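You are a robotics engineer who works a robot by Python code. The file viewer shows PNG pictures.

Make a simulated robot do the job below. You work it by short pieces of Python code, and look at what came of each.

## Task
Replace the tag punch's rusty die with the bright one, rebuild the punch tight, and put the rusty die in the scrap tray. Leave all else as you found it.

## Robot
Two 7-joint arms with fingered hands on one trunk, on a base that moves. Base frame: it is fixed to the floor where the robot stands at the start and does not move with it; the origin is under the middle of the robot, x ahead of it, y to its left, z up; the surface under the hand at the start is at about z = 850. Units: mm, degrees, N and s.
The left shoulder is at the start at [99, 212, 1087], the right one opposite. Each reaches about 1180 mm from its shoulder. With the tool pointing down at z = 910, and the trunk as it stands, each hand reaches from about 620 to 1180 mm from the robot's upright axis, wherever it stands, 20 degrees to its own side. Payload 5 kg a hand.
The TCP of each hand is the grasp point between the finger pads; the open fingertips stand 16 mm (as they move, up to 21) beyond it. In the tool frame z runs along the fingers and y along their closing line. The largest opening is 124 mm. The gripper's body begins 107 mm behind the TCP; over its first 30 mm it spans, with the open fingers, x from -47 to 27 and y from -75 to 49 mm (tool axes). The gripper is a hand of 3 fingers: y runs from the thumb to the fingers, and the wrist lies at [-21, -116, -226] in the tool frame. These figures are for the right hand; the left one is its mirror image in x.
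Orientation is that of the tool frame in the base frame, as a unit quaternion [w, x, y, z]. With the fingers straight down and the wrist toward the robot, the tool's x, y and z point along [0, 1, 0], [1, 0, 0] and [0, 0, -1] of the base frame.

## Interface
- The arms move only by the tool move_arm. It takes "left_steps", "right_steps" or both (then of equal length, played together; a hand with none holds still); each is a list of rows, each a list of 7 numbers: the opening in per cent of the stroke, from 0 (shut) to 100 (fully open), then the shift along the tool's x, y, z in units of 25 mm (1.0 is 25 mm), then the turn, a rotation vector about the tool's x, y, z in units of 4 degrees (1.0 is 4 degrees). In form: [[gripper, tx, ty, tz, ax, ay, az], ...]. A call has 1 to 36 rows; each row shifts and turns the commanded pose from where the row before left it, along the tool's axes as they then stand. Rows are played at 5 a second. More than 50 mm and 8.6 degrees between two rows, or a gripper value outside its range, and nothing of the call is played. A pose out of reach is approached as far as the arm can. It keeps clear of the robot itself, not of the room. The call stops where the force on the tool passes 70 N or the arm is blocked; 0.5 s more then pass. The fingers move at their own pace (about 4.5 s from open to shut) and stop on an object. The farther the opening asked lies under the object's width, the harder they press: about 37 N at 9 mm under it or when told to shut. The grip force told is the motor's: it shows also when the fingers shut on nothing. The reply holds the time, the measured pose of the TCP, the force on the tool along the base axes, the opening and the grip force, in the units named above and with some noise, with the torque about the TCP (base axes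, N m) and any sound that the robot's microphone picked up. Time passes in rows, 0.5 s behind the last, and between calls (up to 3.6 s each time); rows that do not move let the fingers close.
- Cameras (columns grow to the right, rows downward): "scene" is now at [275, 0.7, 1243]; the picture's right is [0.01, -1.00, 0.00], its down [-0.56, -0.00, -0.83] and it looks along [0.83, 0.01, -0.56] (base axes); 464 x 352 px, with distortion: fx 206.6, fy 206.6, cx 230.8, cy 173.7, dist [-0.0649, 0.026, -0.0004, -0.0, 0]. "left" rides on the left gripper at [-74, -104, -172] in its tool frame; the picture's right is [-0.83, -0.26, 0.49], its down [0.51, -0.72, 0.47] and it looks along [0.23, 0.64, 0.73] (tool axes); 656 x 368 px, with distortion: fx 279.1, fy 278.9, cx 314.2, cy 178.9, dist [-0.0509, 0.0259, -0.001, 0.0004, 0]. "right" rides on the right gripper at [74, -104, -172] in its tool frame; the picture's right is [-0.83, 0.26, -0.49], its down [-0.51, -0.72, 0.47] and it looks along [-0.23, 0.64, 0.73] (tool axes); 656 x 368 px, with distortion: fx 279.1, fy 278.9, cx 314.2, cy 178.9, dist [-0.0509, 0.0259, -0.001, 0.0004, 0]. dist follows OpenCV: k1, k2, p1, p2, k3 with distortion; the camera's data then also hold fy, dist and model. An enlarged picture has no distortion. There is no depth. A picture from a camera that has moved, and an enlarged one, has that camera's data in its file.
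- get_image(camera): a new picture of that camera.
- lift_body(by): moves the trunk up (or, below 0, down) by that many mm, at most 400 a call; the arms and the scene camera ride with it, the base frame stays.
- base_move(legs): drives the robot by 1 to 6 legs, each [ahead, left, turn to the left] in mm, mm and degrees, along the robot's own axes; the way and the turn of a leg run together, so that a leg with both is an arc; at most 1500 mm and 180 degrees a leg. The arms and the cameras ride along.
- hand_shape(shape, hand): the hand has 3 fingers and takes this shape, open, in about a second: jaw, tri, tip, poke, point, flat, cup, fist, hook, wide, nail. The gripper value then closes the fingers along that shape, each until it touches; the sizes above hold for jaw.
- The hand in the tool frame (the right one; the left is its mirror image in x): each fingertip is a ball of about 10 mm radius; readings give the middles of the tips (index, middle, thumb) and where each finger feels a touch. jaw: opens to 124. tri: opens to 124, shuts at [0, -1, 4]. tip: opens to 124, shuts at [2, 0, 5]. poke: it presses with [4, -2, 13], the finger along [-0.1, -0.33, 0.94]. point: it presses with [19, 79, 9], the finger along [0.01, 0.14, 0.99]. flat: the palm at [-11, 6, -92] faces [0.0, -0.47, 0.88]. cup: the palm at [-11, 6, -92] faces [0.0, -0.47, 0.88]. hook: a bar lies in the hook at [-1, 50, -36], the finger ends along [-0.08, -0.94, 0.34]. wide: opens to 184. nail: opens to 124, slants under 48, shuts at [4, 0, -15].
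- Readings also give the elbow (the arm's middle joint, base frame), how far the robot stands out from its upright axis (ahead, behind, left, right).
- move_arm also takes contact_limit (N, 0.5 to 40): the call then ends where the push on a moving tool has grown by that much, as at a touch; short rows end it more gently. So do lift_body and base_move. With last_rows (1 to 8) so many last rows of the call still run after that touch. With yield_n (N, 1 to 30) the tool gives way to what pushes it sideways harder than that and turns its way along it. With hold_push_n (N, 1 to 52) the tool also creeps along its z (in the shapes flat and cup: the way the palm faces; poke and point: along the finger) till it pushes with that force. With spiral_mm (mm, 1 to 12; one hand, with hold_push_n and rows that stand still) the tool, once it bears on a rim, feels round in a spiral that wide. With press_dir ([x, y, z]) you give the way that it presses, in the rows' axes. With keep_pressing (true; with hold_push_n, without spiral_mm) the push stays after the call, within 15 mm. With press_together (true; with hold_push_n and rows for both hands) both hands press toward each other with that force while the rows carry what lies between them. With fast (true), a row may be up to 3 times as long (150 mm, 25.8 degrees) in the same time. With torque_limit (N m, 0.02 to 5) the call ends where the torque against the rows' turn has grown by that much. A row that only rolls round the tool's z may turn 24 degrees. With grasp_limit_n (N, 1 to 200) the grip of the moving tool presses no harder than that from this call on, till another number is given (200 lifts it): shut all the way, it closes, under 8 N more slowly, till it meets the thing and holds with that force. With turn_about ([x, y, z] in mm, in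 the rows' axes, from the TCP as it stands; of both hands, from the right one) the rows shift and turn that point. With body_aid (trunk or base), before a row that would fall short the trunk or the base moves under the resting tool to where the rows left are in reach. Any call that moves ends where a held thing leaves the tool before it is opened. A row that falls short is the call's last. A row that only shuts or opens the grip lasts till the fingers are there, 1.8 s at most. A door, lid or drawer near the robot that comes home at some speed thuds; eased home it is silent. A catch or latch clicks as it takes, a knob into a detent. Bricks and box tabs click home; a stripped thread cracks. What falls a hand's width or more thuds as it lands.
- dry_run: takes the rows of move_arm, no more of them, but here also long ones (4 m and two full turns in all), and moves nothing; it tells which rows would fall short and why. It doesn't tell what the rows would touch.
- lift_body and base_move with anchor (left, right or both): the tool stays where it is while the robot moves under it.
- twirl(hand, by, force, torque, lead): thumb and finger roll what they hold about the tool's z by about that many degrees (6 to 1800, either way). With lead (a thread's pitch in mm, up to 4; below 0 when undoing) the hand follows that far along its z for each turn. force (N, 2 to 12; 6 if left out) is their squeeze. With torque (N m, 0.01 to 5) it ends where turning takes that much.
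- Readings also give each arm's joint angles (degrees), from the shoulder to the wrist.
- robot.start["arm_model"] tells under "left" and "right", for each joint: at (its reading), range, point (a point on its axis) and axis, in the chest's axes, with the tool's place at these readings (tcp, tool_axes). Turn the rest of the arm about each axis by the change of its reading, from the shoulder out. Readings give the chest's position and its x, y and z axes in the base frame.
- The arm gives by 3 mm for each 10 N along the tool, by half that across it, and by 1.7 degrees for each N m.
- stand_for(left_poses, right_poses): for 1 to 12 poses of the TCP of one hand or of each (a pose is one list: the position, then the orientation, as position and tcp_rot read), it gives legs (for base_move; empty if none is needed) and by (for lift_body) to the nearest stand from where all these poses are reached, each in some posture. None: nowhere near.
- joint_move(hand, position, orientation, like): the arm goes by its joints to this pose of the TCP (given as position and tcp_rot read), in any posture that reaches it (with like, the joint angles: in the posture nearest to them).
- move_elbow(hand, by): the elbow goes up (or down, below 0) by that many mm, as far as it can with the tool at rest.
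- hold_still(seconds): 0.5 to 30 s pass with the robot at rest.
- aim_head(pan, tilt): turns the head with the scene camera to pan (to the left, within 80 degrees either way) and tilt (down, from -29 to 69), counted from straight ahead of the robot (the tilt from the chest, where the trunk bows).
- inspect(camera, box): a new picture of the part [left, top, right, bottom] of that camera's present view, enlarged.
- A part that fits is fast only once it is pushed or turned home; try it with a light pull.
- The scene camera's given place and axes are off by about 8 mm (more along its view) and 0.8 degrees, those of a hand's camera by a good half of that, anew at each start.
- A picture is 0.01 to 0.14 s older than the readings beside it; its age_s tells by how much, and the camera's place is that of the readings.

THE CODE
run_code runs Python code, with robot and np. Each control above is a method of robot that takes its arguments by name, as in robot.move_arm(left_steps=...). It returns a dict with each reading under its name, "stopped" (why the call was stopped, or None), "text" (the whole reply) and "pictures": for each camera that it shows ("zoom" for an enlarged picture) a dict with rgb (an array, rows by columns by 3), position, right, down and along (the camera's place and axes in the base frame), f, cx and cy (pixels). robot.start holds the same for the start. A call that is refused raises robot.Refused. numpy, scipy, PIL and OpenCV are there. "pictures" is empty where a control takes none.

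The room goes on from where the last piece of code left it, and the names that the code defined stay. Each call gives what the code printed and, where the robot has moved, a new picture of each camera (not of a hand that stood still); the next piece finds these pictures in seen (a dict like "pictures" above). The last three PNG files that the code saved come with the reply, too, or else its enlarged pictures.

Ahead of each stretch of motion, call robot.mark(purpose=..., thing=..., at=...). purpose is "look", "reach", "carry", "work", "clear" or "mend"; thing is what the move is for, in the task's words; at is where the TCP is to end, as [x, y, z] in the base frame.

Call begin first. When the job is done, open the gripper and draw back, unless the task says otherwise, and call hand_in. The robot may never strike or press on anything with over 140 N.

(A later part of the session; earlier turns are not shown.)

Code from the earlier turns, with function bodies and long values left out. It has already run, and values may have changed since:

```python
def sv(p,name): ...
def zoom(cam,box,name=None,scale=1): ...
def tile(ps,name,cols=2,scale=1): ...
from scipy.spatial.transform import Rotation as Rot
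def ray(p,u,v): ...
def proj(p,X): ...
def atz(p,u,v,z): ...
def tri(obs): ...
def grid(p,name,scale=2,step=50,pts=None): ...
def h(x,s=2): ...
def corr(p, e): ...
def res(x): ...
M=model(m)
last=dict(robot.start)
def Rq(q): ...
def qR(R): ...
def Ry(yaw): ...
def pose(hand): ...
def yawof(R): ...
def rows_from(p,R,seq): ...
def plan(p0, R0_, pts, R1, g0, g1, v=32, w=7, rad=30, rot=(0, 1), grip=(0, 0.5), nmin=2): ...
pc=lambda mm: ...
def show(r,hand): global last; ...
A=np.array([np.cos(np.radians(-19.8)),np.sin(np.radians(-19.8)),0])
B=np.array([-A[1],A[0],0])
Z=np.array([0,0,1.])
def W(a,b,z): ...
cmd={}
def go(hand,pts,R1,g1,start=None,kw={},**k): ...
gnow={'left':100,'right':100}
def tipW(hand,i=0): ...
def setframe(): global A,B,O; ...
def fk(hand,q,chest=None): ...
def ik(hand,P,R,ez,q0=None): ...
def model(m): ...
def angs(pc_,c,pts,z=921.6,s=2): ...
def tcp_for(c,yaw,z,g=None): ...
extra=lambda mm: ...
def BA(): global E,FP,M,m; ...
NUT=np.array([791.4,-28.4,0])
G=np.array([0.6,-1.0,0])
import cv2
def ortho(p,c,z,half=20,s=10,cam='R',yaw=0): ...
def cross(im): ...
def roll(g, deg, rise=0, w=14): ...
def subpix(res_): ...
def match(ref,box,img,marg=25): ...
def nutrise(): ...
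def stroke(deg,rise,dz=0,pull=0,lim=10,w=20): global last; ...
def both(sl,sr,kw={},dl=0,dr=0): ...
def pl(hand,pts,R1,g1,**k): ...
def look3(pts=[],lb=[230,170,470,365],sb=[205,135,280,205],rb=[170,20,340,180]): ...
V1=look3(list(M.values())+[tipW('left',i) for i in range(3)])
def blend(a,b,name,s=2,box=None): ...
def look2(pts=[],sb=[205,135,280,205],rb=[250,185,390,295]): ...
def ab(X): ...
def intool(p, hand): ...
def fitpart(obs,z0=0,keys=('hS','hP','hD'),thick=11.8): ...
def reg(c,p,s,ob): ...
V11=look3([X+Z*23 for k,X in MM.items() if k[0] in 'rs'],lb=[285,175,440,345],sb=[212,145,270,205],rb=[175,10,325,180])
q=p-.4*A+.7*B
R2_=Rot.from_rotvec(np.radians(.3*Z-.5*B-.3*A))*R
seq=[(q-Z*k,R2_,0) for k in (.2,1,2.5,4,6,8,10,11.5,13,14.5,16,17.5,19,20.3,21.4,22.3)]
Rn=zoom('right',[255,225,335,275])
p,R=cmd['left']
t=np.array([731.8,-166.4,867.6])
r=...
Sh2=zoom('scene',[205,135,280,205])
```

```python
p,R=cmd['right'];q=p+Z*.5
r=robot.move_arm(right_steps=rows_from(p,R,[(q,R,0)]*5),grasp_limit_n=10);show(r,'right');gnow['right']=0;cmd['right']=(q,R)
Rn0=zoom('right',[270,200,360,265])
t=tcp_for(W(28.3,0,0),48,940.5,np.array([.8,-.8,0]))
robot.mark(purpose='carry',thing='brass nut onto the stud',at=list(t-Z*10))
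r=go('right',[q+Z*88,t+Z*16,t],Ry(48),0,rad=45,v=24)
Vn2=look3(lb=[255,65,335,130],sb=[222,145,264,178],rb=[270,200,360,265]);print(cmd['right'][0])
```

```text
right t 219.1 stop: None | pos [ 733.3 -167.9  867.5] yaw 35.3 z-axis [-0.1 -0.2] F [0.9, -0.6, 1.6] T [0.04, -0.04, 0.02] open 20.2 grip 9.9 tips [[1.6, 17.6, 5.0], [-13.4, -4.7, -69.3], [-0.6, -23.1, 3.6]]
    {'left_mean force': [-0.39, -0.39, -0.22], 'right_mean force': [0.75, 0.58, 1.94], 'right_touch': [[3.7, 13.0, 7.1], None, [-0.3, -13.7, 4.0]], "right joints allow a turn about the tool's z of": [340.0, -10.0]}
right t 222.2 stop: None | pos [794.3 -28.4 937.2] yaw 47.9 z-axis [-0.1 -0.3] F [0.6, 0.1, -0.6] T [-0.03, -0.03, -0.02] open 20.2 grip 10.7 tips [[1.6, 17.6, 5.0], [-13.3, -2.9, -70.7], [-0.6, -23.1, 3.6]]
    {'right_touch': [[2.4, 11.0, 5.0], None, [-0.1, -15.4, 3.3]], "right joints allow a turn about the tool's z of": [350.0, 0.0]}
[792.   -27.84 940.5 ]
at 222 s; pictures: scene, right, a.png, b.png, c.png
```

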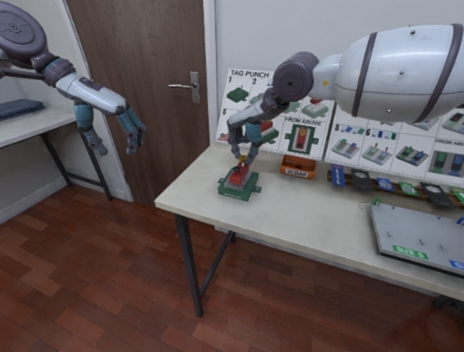

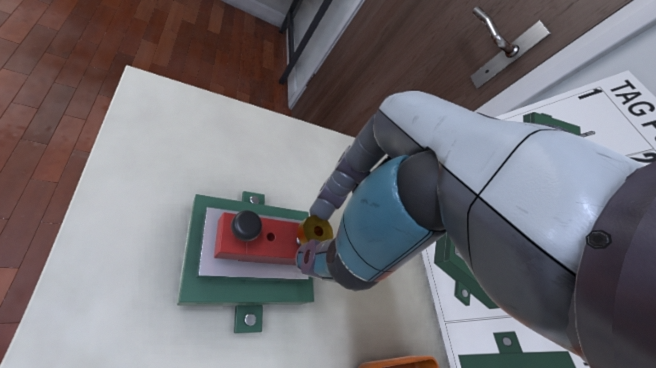

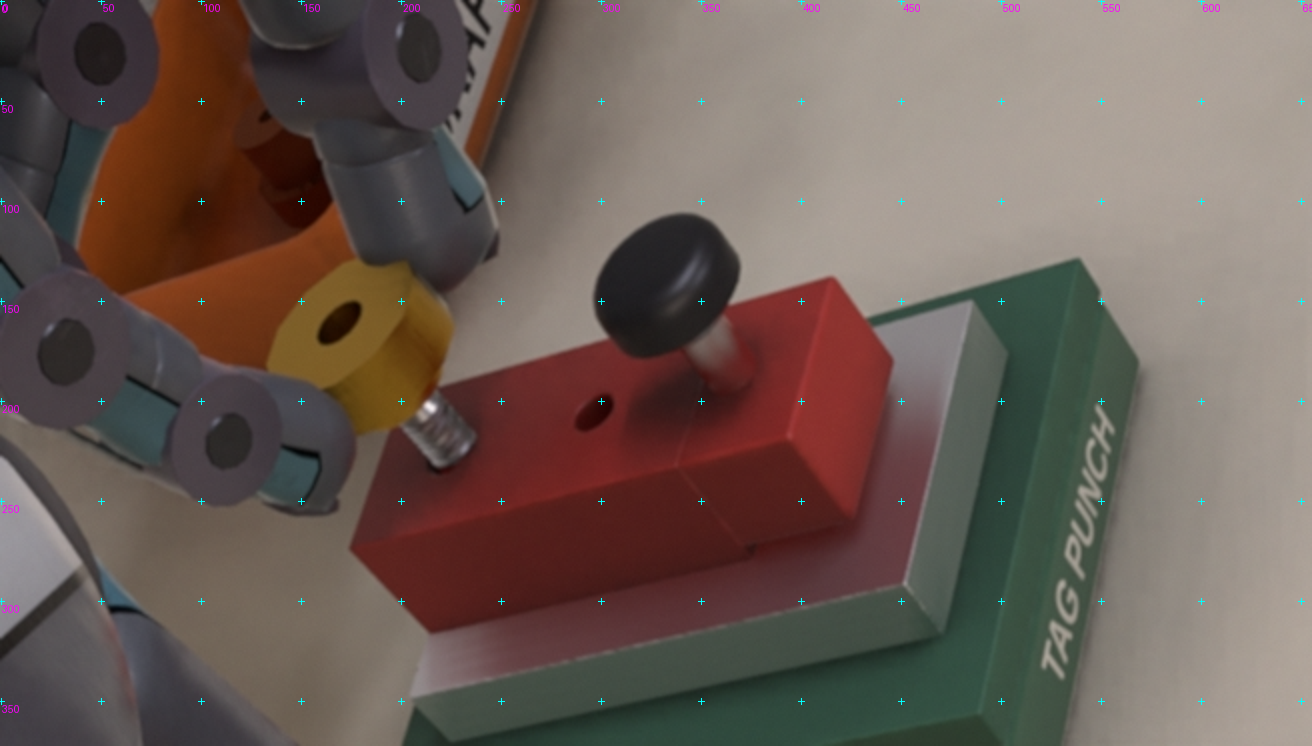

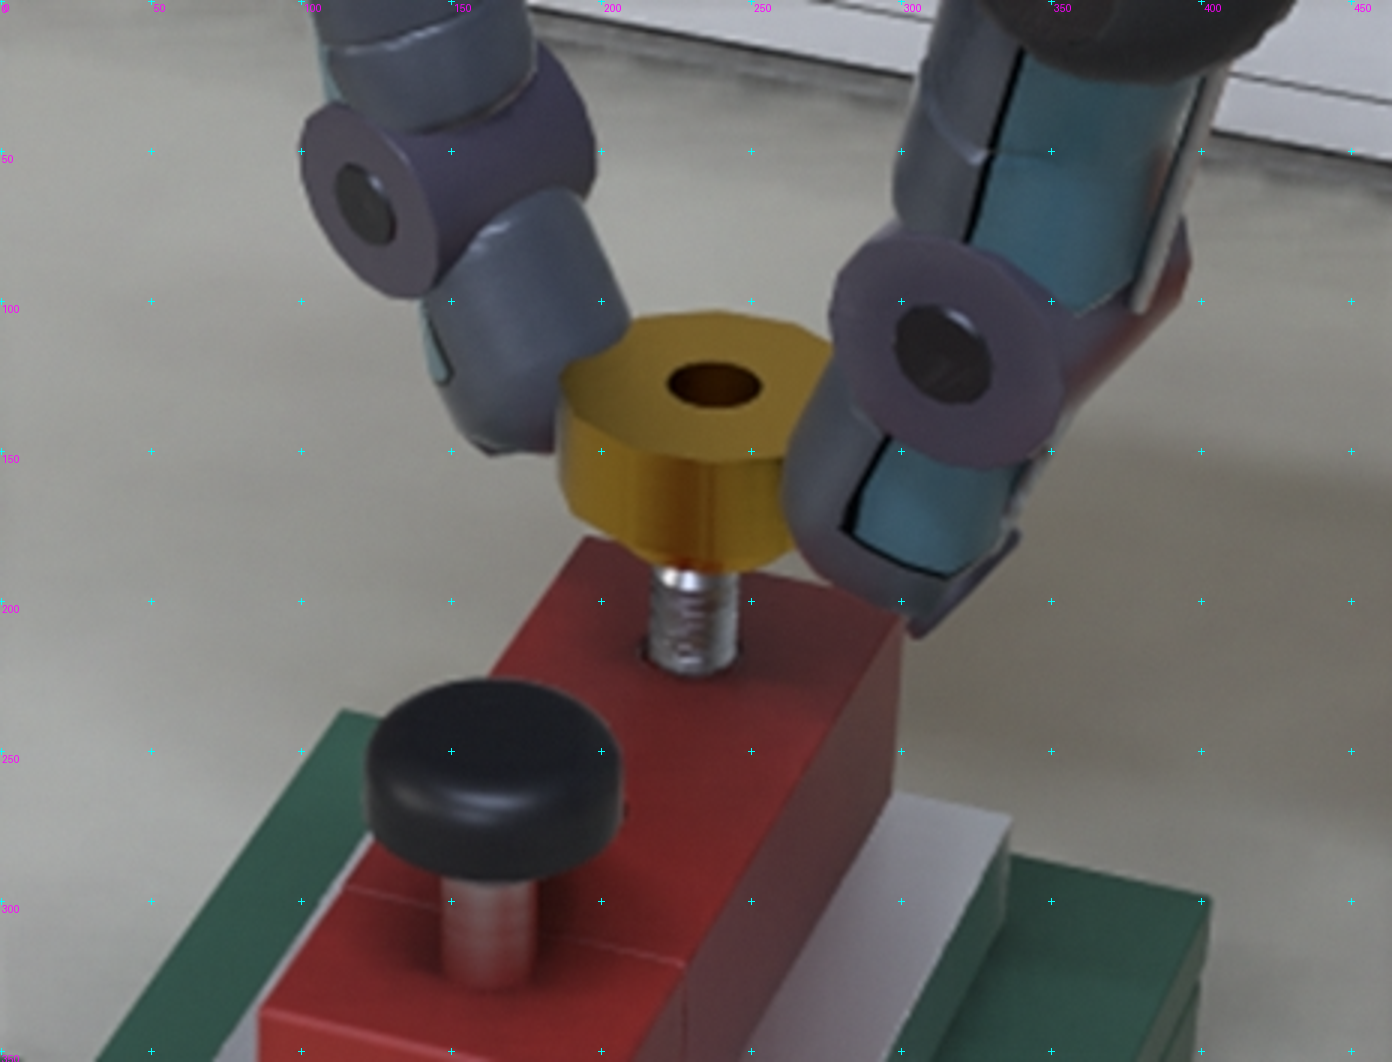

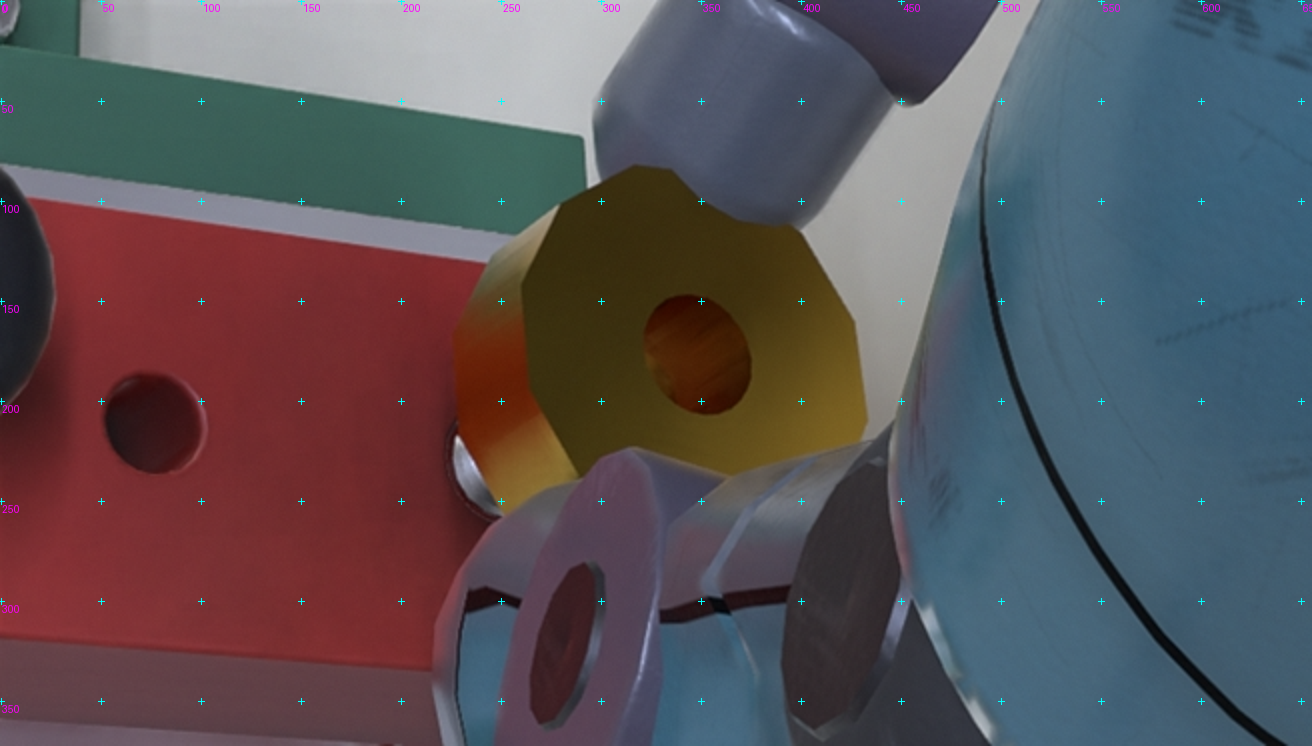

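```python
Vn3=(zoom('left',[255,65,335,130]),zoom('scene',[222,145,264,178]),zoom('right',[270,200,360,265]))
print(match(Vn2[0]['rgb'],(150,143,190,180),Vn3[0]['rgb'],15),match(Vn2[0]['rgb'],(380,130,520,330),Vn3[0]['rgb'],15))
print(match(Vn2[1]['rgb'],(215,113,262,143),Vn3[1]['rgb'],15),match(Vn2[1]['rgb'],(110,220,400,335),Vn3[1]['rgb'],15))
qL=reg('L',Vn2[0],2,dict(bFR=(1079,258),bFL=(981,713)))
qS=reg('S',Vn2[1],3,dict(bBL=(344,709),bBR=(1213,897)))
for nm,a_,b_ in (('nut',(340,323),(715,384)),('rBL',(350,547),(586,535)),('studfoot',(452,450),(693,654))):
    X,e=tri([(qL,*h(a_)),(qS,*h(b_,3))]);print(nm,ab(X),e)
tile([cross(ortho(Vn2[2],NUT,936,20,12))],'c.png',1);blend(Rn0,Vn3[2],'b.png')
grid(qL,'a.png',pts=[W(28.3,0,z) for z in (908.1,914,920,926,932,936)])
```

```text
(array([-0.,  0.]), 0.9992044568061829) (array([ 0., -0.]), 0.999495804309845)
(array([0., 0.]), 0.9993529319763184) (array([ 0., -0.]), 0.9994663596153259)
L [-1.21  1.39  0.17 -0.11 -0.06  0.07] res [ 0.7  0.1 -0.7  0.1]
S [-0.11 -0.24  0.3   0.02 -0.01 -0.03] res [ 0.2  0.2 -0.2 -0.3]
nut [ 29.17  -0.55 937.13] [0.0, 0.0]
rBL [ 44.18  15.83 909.2 ] [0.1, 0.1]
studfoot [ 28.69   0.02 908.83] [0.2, 0.2]
at 222 s; pictures: c.png, b.png, a.png
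```

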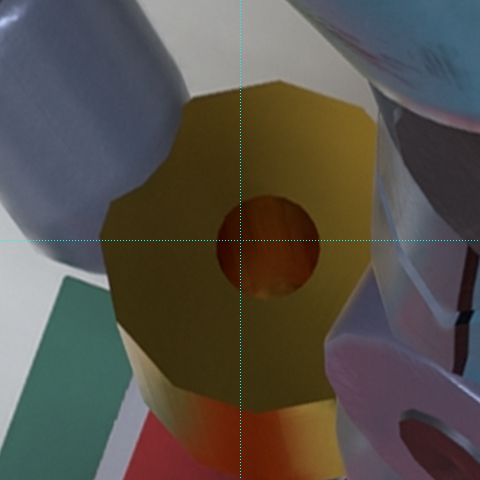

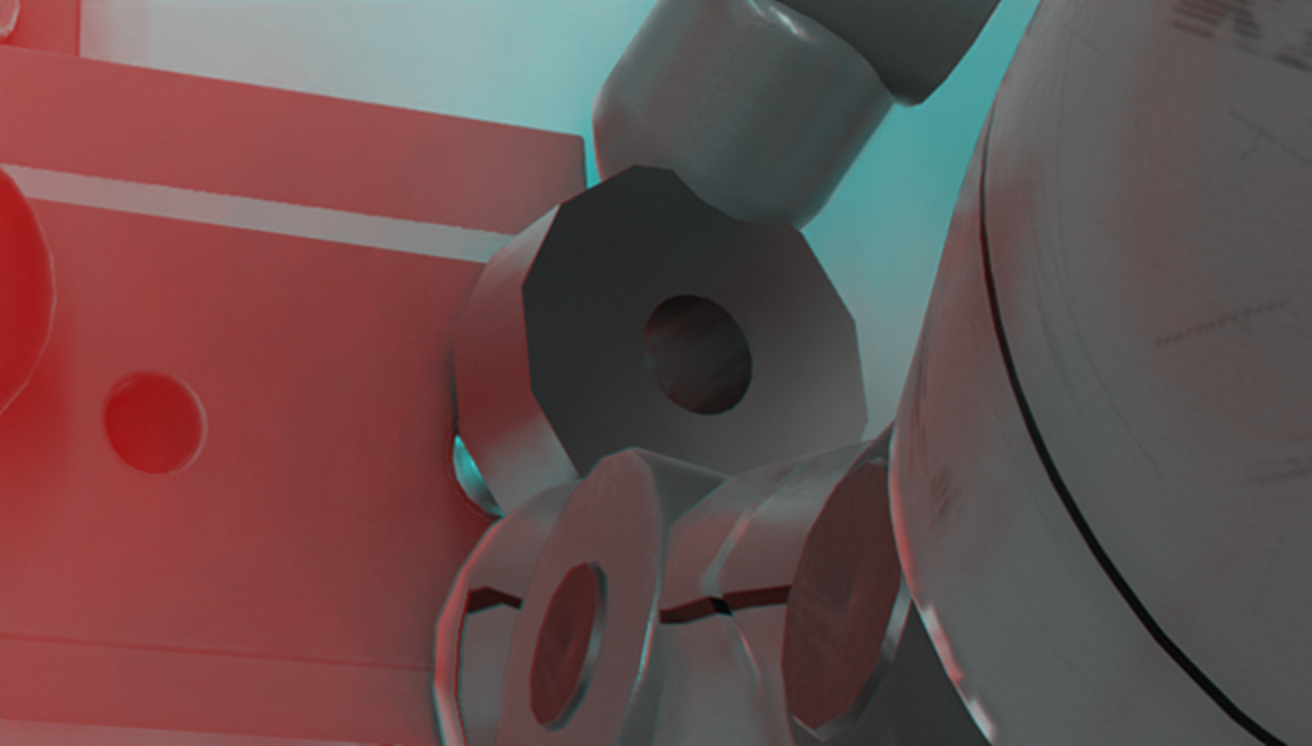

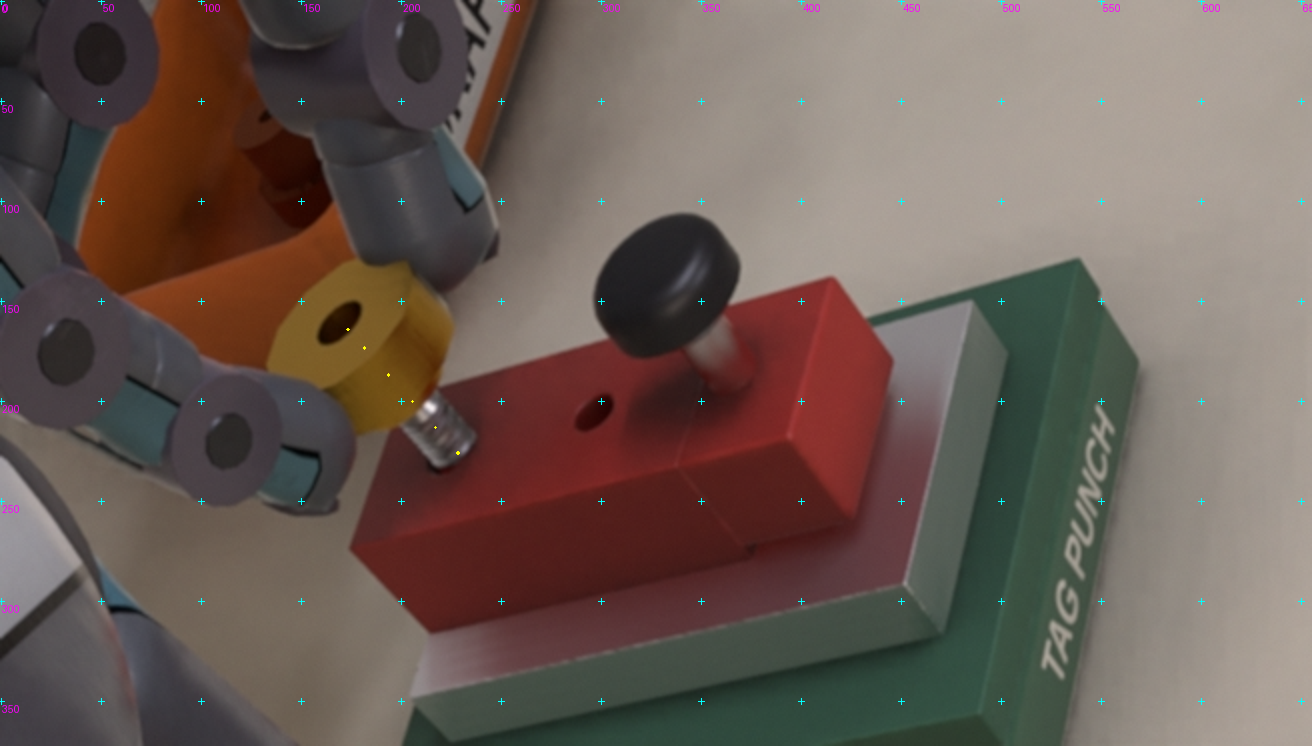

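```python
p,R=cmd['right'];q=p-.5*A+.55*B
seq=[(q-Z*k,R,0) for k in (0,.7,1.5,2.3,3.1,4,5,6,7,7.8,8.5)]
r=robot.move_arm(right_steps=rows_from(p,R,seq),contact_limit=4);show(r,'right');cmd['right']=None
Vn4=look3(lb=[255,65,335,130],sb=[222,145,264,178],rb=[270,200,360,265]);print(nutrise()[1:]);blend(Rn0,Vn4[2],'c.png')
```

```text
right t 224.5 stop: None | pos [793.7 -27.4 930.6] yaw 47.9 z-axis [ 0.  -0.3] F [-1.1, -1.2, -0.8] T [-0.03, 0.0, 0.01] open 19.8 grip 9.2 tips [[1.6, 17.6, 5.0], [-13.3, -2.9, -70.7], [1.3, -23.3, 4.1]]
    {'right_touch': [[2.1, 12.8, 5.0], None, [1.4, -13.8, 4.0]], "right joints allow a turn about the tool's z of": [350.0, 0.0]}
(5.6, -0.58, 0.98)
at 225 s; pictures: scene, right, a.png, b.png, c.png
```

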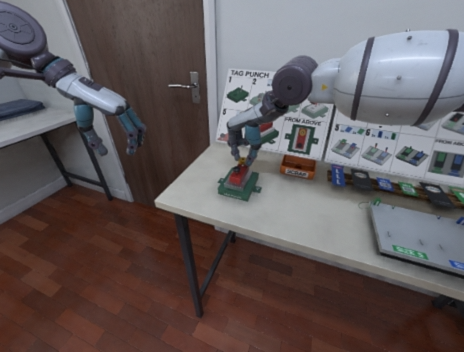

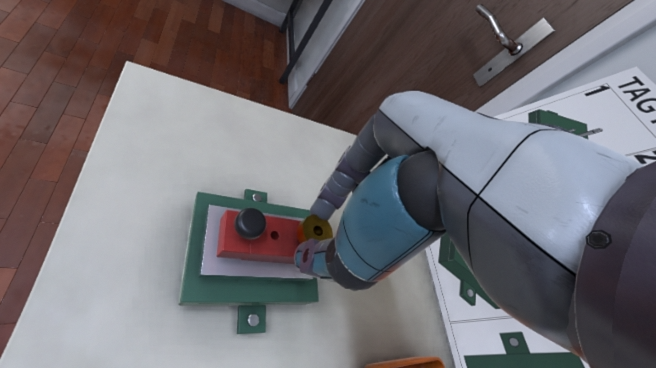

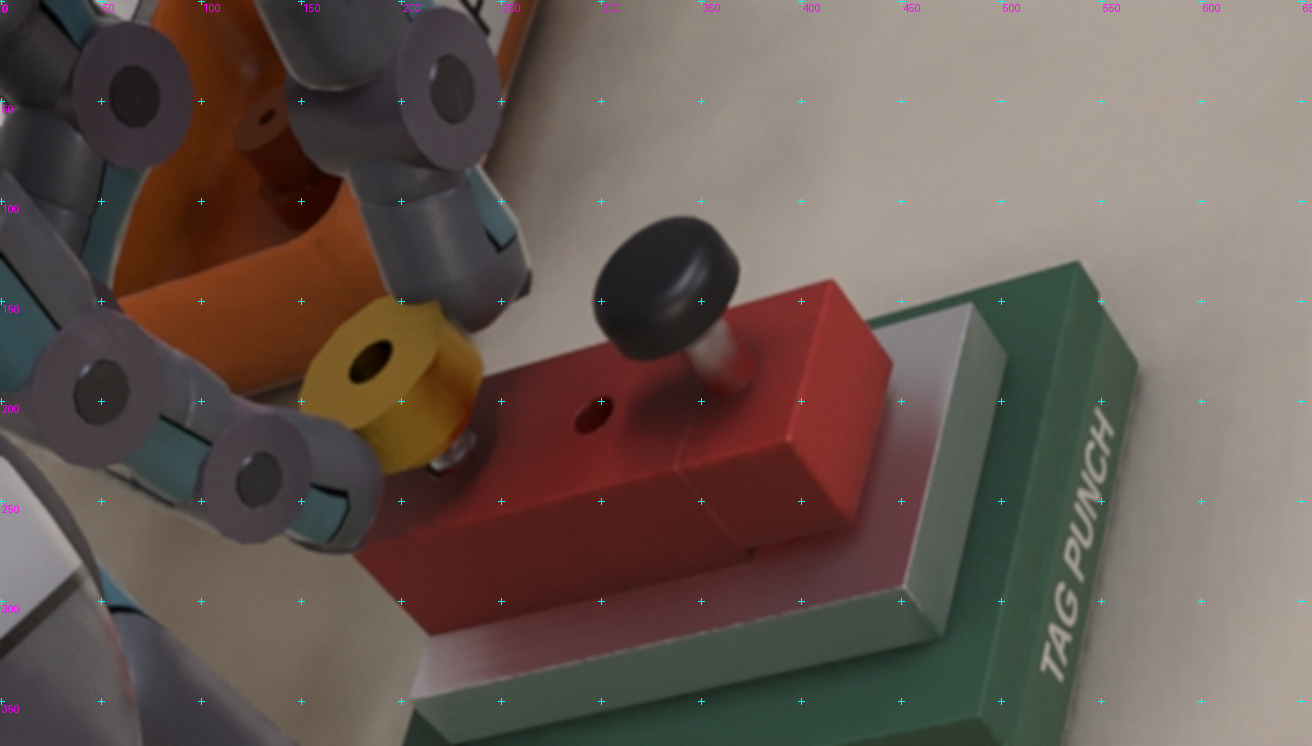

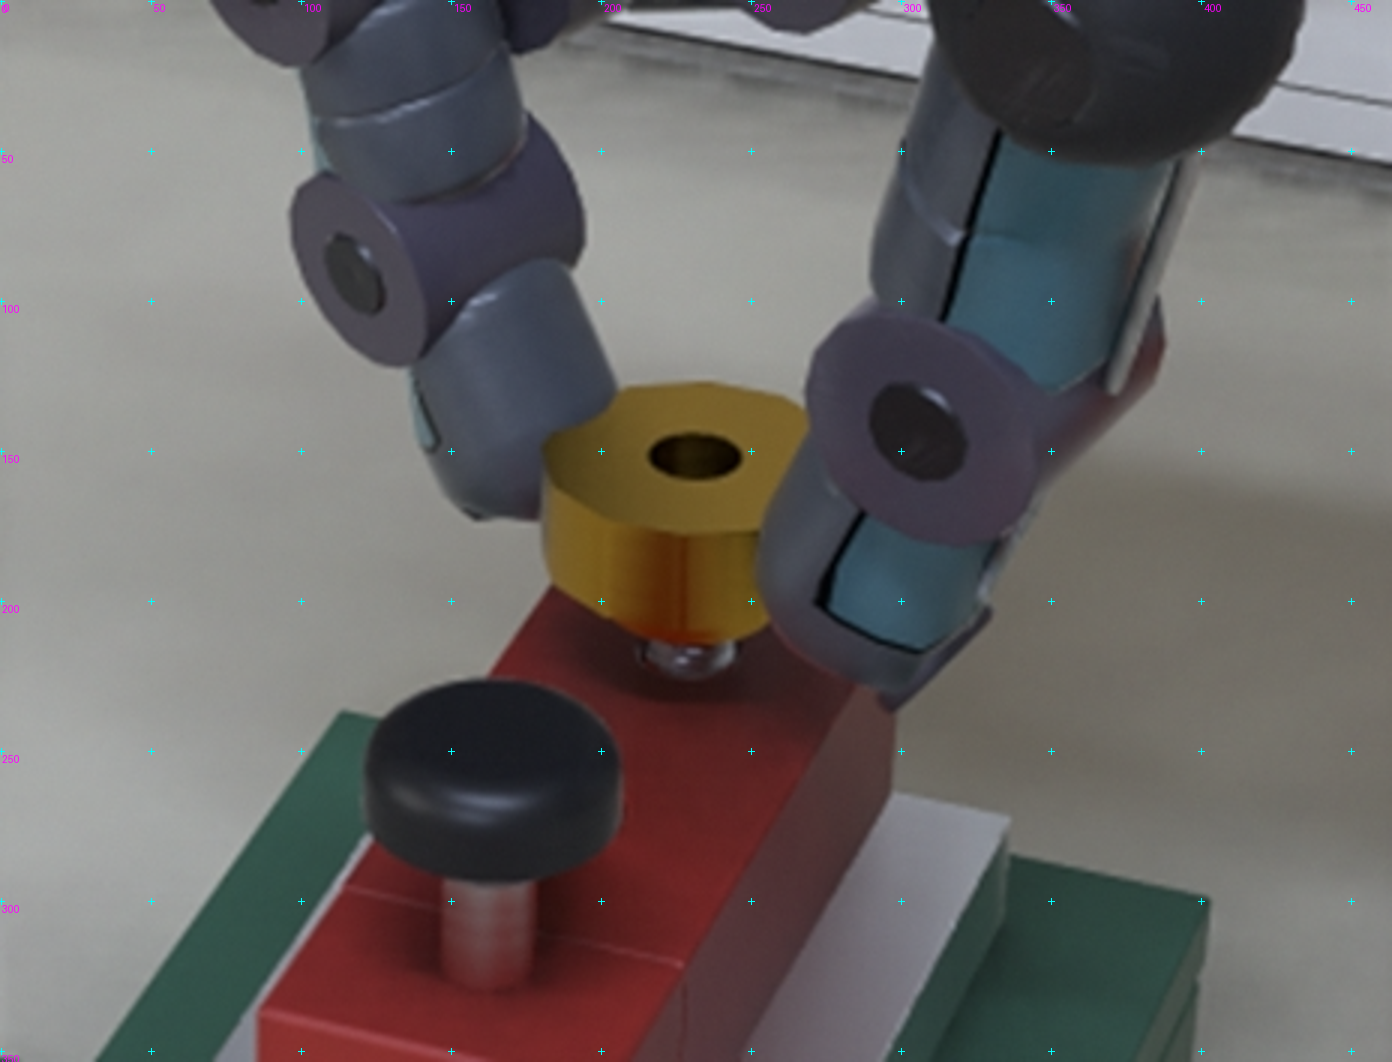

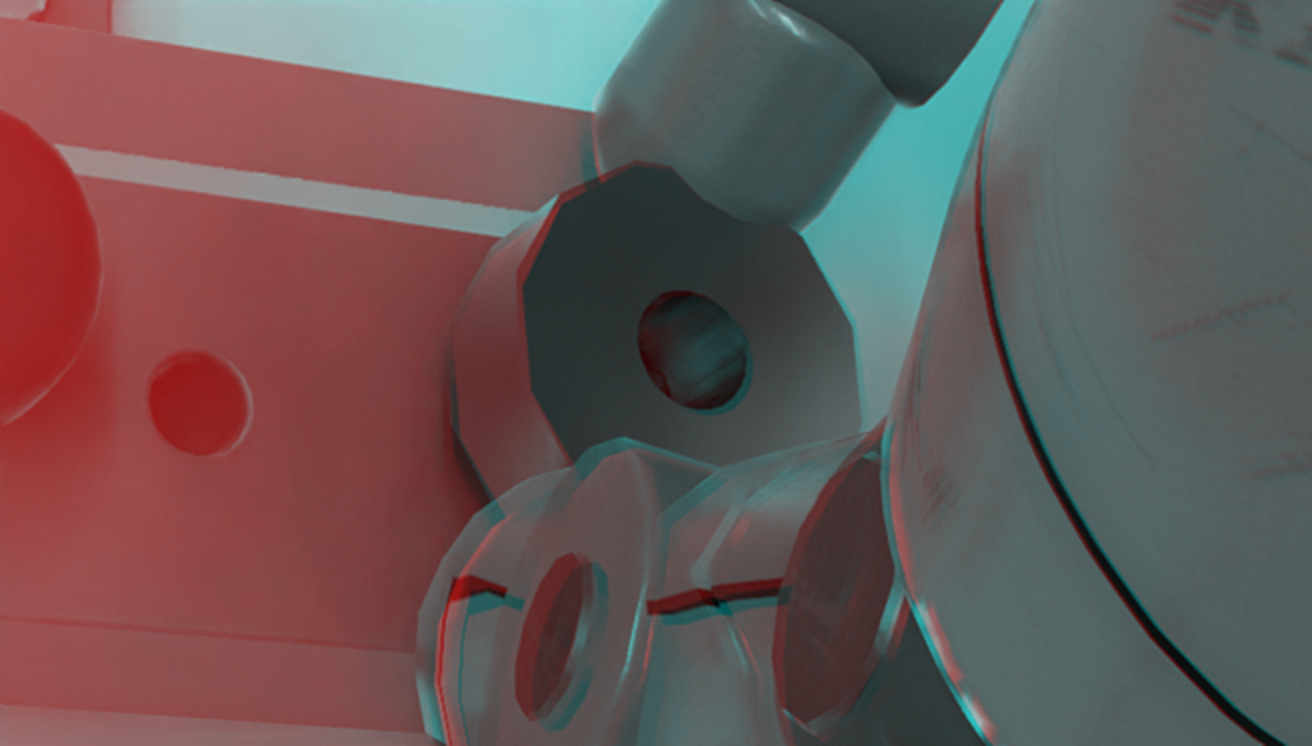

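```python
robot.mark(purpose='work',thing='brass nut: screw down tight',at=[792.5,-28,924.5])
r=robot.move_arm(right_steps=[[0,0,0,1/25,0,0,0],[0,0,0,1/25,0,0,0]]+roll(0,-135,-.5,w=16),turn_about=list(G),contact_limit=15,torque_limit=.18);show(r,'right')
s,*o=nutrise();print(o);tile([s,zoom('left',[255,65,335,130]),zoom('right',[270,200,360,265])],'a.png',2)
```

```text
right t 227.8 stop: None | pos [790.5 -29.4 929.2] yaw -87.0 z-axis [ 0.1 -0.3] F [-1.1, 0.1, 2.1] T [-0.02, -0.02, 0.04] open 18.8 grip 10.1 tips [[2.6, 17.7, 5.5], [-13.3, -2.9, -70.7], [-1.1, -22.6, 3.3]]
    {'right_touch': [[1.7, 11.2, 4.6], None, [0.5, -14.6, 3.0]], "right joints allow a turn about the tool's z of": [210.0, -140.0]}
[3.93, 0.04, 0.97]
at 228 s; pictures: scene, right, a.png
```

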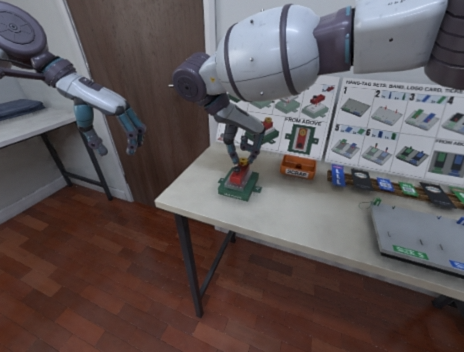

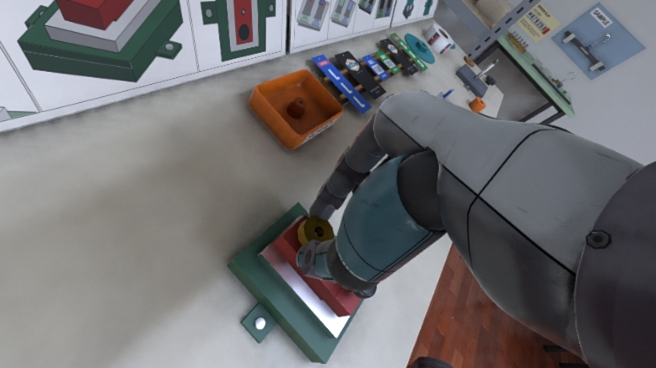

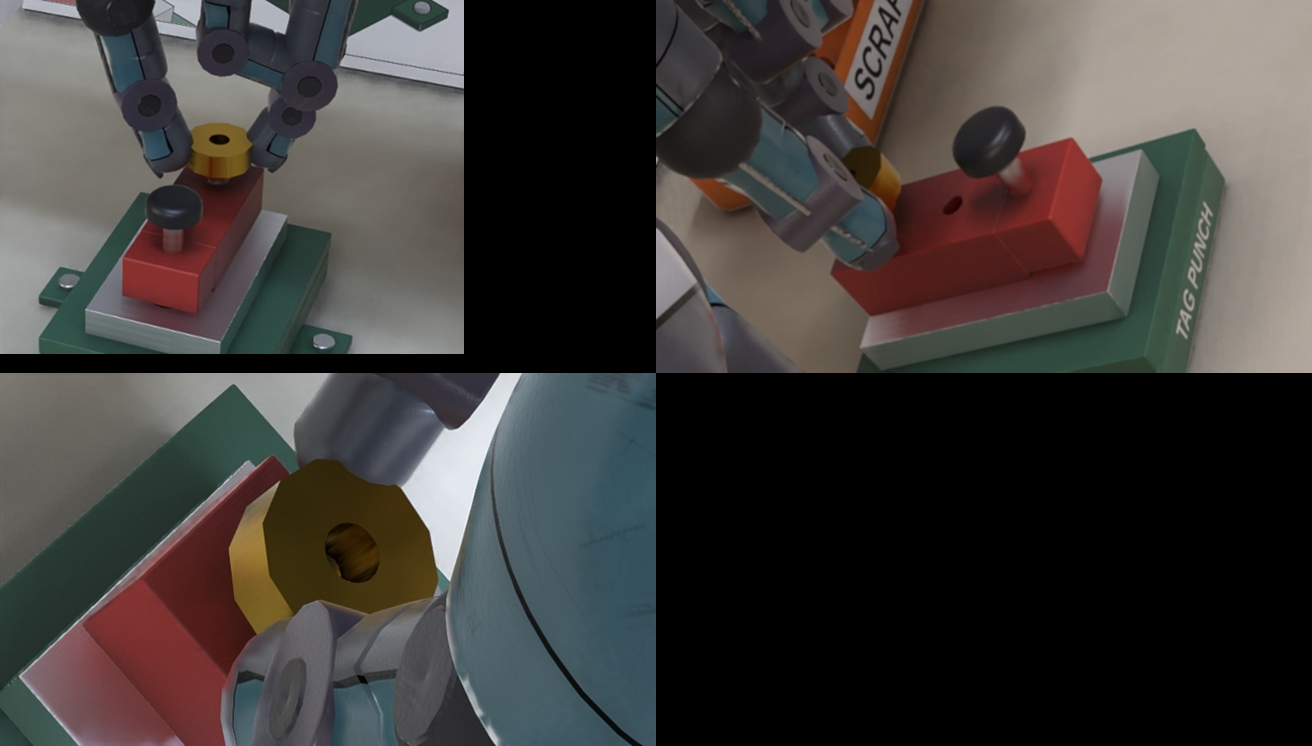

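```python
def cw(deg,sink,dz=0,lim=10,w=20,back=None,kw={}):
    g=pc(35)
    rows=[[g,0,0,0,0,0,0]]+roll(g,back or deg,dz,w=22)+[[0,0,0,0,0,0,0]]*2+roll(0,-deg,-sink,w=w)
    r=robot.move_arm(right_steps=rows,turn_about=list(G),contact_limit=18,grasp_limit_n=lim,**kw)
    global last;last={**last,**{k:v for k,v in r.items() if k!='pictures'}}
    print(r['clock'],r['stopped'],r['right_position'],'%.1f'%yawof(pose('right')[1]),r['right_force'],r['right_ft_torque'],r['right_opening'],r.get('right_touch'),[k for k in r if k not in robot.start and 'touch' not in k and 'allow' not in k]);return r
prev=3.93;ims=[]
for i in range(8):
    r=cw(135,.47);s,*o=nutrise();ims.append(s);print('   ',o)
    d=prev-o[0];prev=o[0]
    if r['stopped'] or d<0.08 or abs(r['right_ft_torque'][2])>.13 or o[0]<0.05: break
print(i);tile(ims,'c.png',3,1);R9=zoom('right',[260,185,370,290],'a.png')
```

```text
234.5 None [790.3, -29.6, 927.2] -87.0 [-4.9, -1.9, 0.3] [-0.05, 0.03, 0.03] 19.4 [[1.2, 11.3, 5.9], None, [0.1, -14.4, 3.2]] []
    [3.46, -0.05, 0.97]
241.7 None [790.6, -30.7, 927.4] -87.0 [-3.4, -1.0, -0.4] [-0.04, 0.0, 0.04] 19.7 [[1.7, 11.2, 5.4], None, [-0.3, -15.3, 3.5]] []
    [3.05, 0.01, 0.95]
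248.6 None [790.0, -28.7, 926.9] -87.1 [-2.8, 0.2, 0.5] [-0.01, 0.04, 0.03] 19.8 [[0.7, 10.1, 5.6], None, [0.8, -14.9, 2.9]] []
    [2.58, -0.03, 0.96]
255.7 None [790.1, -29.1, 925.6] -87.0 [-2.3, -1.0, 0.4] [0.01, 0.01, 0.04] 21.6 [[1.0, 12.7, 4.9], None, [0.9, -15.2, 3.6]] []
    [2.17, 0.01, 0.96]
262.6 None [789.9, -28.8, 925.2] -87.4 [-4.8, 0.9, -0.5] [0.0, 0.03, 0.04] 22.8 [[0.8, 11.7, 5.3], None, [0.7, -13.8, 2.8]] []
    [1.6, -0.04, 0.96]
270.5 None [790.9, -29.5, 924.8] -87.3 [-4.9, 0.8, -0.3] [0.03, 0.04, 0.02] 23.4 [[0.5, 11.9, 4.7], None, [0.1, -14.3, 3.6]] []
    [1.15, -0.01, 0.97]
277.8 None [791.3, -29.7, 924.7] -87.1 [-4.7, 0.0, -0.2] [-0.04, 0.03, 0.02] 23.0 [[0.8, 11.5, 4.8], None, [-0.3, -15.0, 3.1]] []
    [0.64, -0.14, 0.96]
284.5 None [790.4, -29.5, 925.8] -87.0 [-4.0, 1.0, -0.5] [0.03, 0.03, 0.03] 17.3 [[1.0, 12.2, 6.1], None, [1.5, -14.2, 4.2]] []
    [0.25, -0.09, 0.97]
7
at 284 s; pictures: scene, right, c.png, a.png
```

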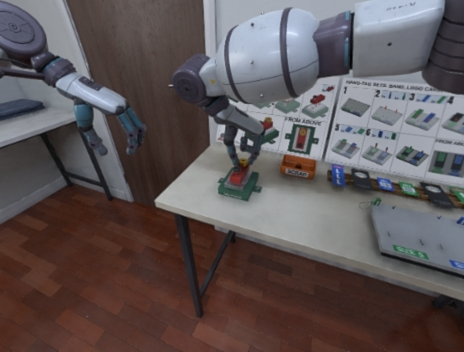

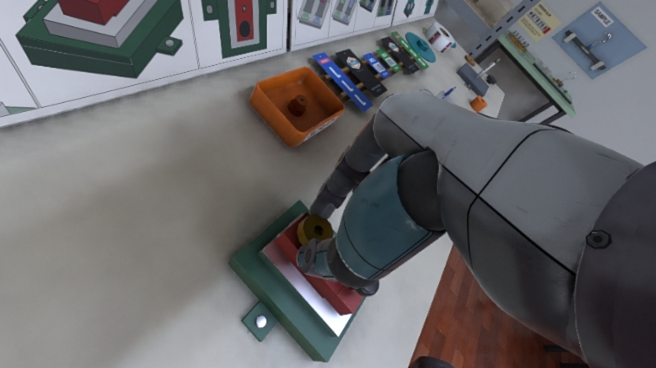

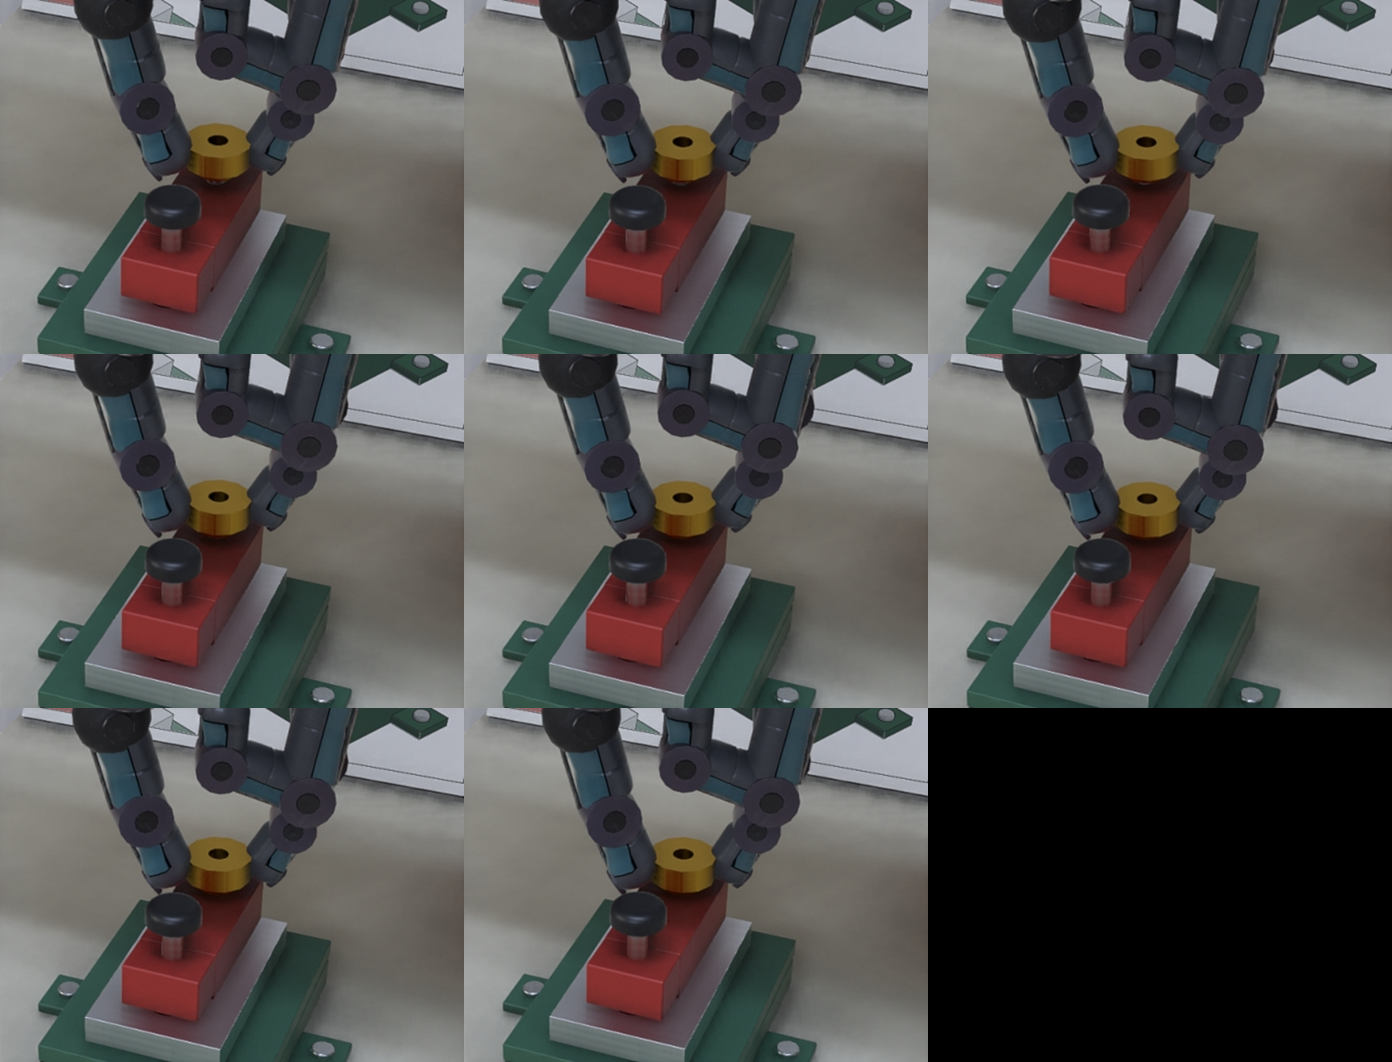

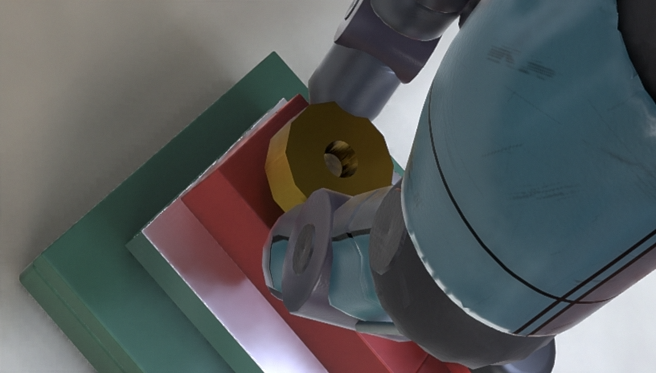

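```python
r=cw(135,0);s,*o=nutrise();print(o)
if not r['stopped'] and abs(r['right_ft_torque'][2])<.1:
    g=pc(35)
    r=robot.move_arm(right_steps=[[g,0,0,0,0,0,0]]+roll(g,135,0,w=22)+[[0,0,0,0,0,0,0]]*4,turn_about=list(G),contact_limit=18,grasp_limit_n=18);show(r,'right')
    Ra=zoom('right',[270,200,360,265])
    if not r['stopped']:
        r=robot.move_arm(right_steps=roll(0,-135,0,w=10),turn_about=list(G),contact_limit=22,torque_limit=.25);show(r,'right')
        Rb=zoom('right',[270,200,360,265]);s,*o=nutrise();print(o)
        tile([cross(ortho(x,NUT,924,18,12)) for x in (Ra,Rb)]+[s],'b.png',3)
```

```text
292.1 None [790.4, -28.4, 923.9] -87.1 [-2.6, 0.6, 0.5] [0.03, 0.0, 0.03] 23.1 [[-0.5, 11.2, 5.4], None, [0.6, -14.7, 3.6]] []
[-0.33, -0.25, 0.96]
right t 297.4 stop: None | pos [791.7 -27.7 924.6] yaw 47.9 z-axis [ 0.2 -0.1] F [-0.3, 0.0, -0.1] T [0.0, 0.0, 0.0] open 22.4 grip 14.1 tips [[2.6, 19.3, 4.7], [-12.9, -3.3, -69.8], [-0.4, -22.5, 3.5]]
    {'left_mean force': [0.14, -0.2, -0.14], 'right_mean force': [-0.26, -0.49, 0.19], 'right_touch': [[1.0, 11.6, 5.2], None, [1.7, -15.2, 2.8]], "right joints allow a turn about the tool's z of": [350.0, 0.0]}
right t 302.3 stop: None | pos [790.5 -29.  924.7] yaw -86.9 z-axis [ 0.  -0.2] F [-2.9, 1.1, 0.0] T [-0.01, 0.02, 0.02] open 22.4 grip 17.7 tips [[1.8, 18.3, 5.1], [-13.4, -2.7, -70.9], [-1.5, -21.5, 3.1]]
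    {'right_touch': [[1.0, 12.3, 5.3], None, [1.5, -14.9, 2.9]], "right joints allow a turn about the tool's z of": [210.0, -140.0]}
[-0.65, -0.13, 0.96]
at 302 s; pictures: scene, right, b.png
```

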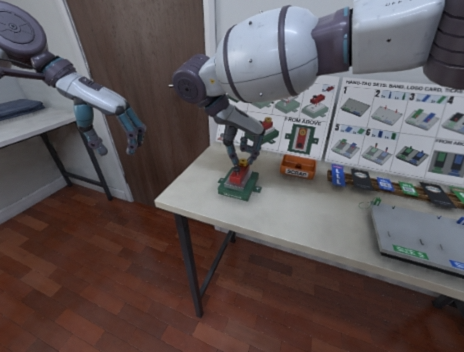

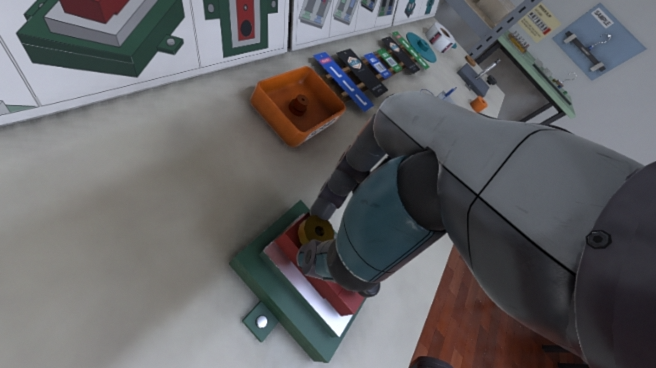

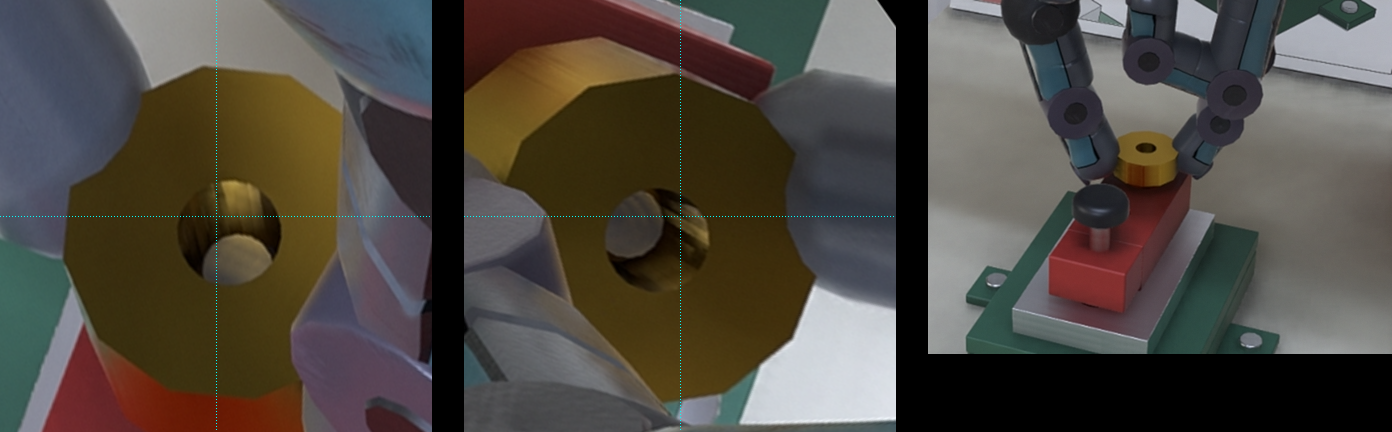

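```python
rows=[[0,0,0,0,0,0,1.0]]*9
print(robot.dry_run(right_steps=rows)['text'][:120])
r=robot.move_arm(right_steps=rows,turn_about=list(G),contact_limit=22,torque_limit=.28);show(r,'right');print(r['right_elbow'],r['right_joint angles'])
Rc=zoom('right',[270,200,360,265]);s,*o=nutrise();print(o)
tile([cross(ortho(x,NUT,924,18,12)) for x in (Rb,Rc)]+[s],'b.png',3)
```

```text
every row is in reach
right fingertips at the last pose, as now bent (base frame): [[783.0, -45.0, 920.0], [782.0, -19.0
right t 304.5 stop: None | pos [790.6 -28.4 925.1] yaw -123.1 z-axis [-0.1 -0.6] F [-2.3, -1.5, -2.2] T [-0.06, 0.03, 0.12] open 22.2 grip 18.1 tips [[1.9, 19.1, 5.0], [-13.4, -2.7, -70.9], [-1.5, -21.5, 3.1]]
    {'right_touch': [[-0.3, 12.8, 5.0], None, [1.1, -14.0, 3.8]], "right joints allow a turn about the tool's z of": [180.0, -170.0]}
[552.1, -250.1, 1230.1] [145.3, 8.5, -114.8, 69.7, -66.2, 114.9, -3.0]
[-0.7, -0.1, 0.97]
at 305 s; pictures: scene, right, b.png
```

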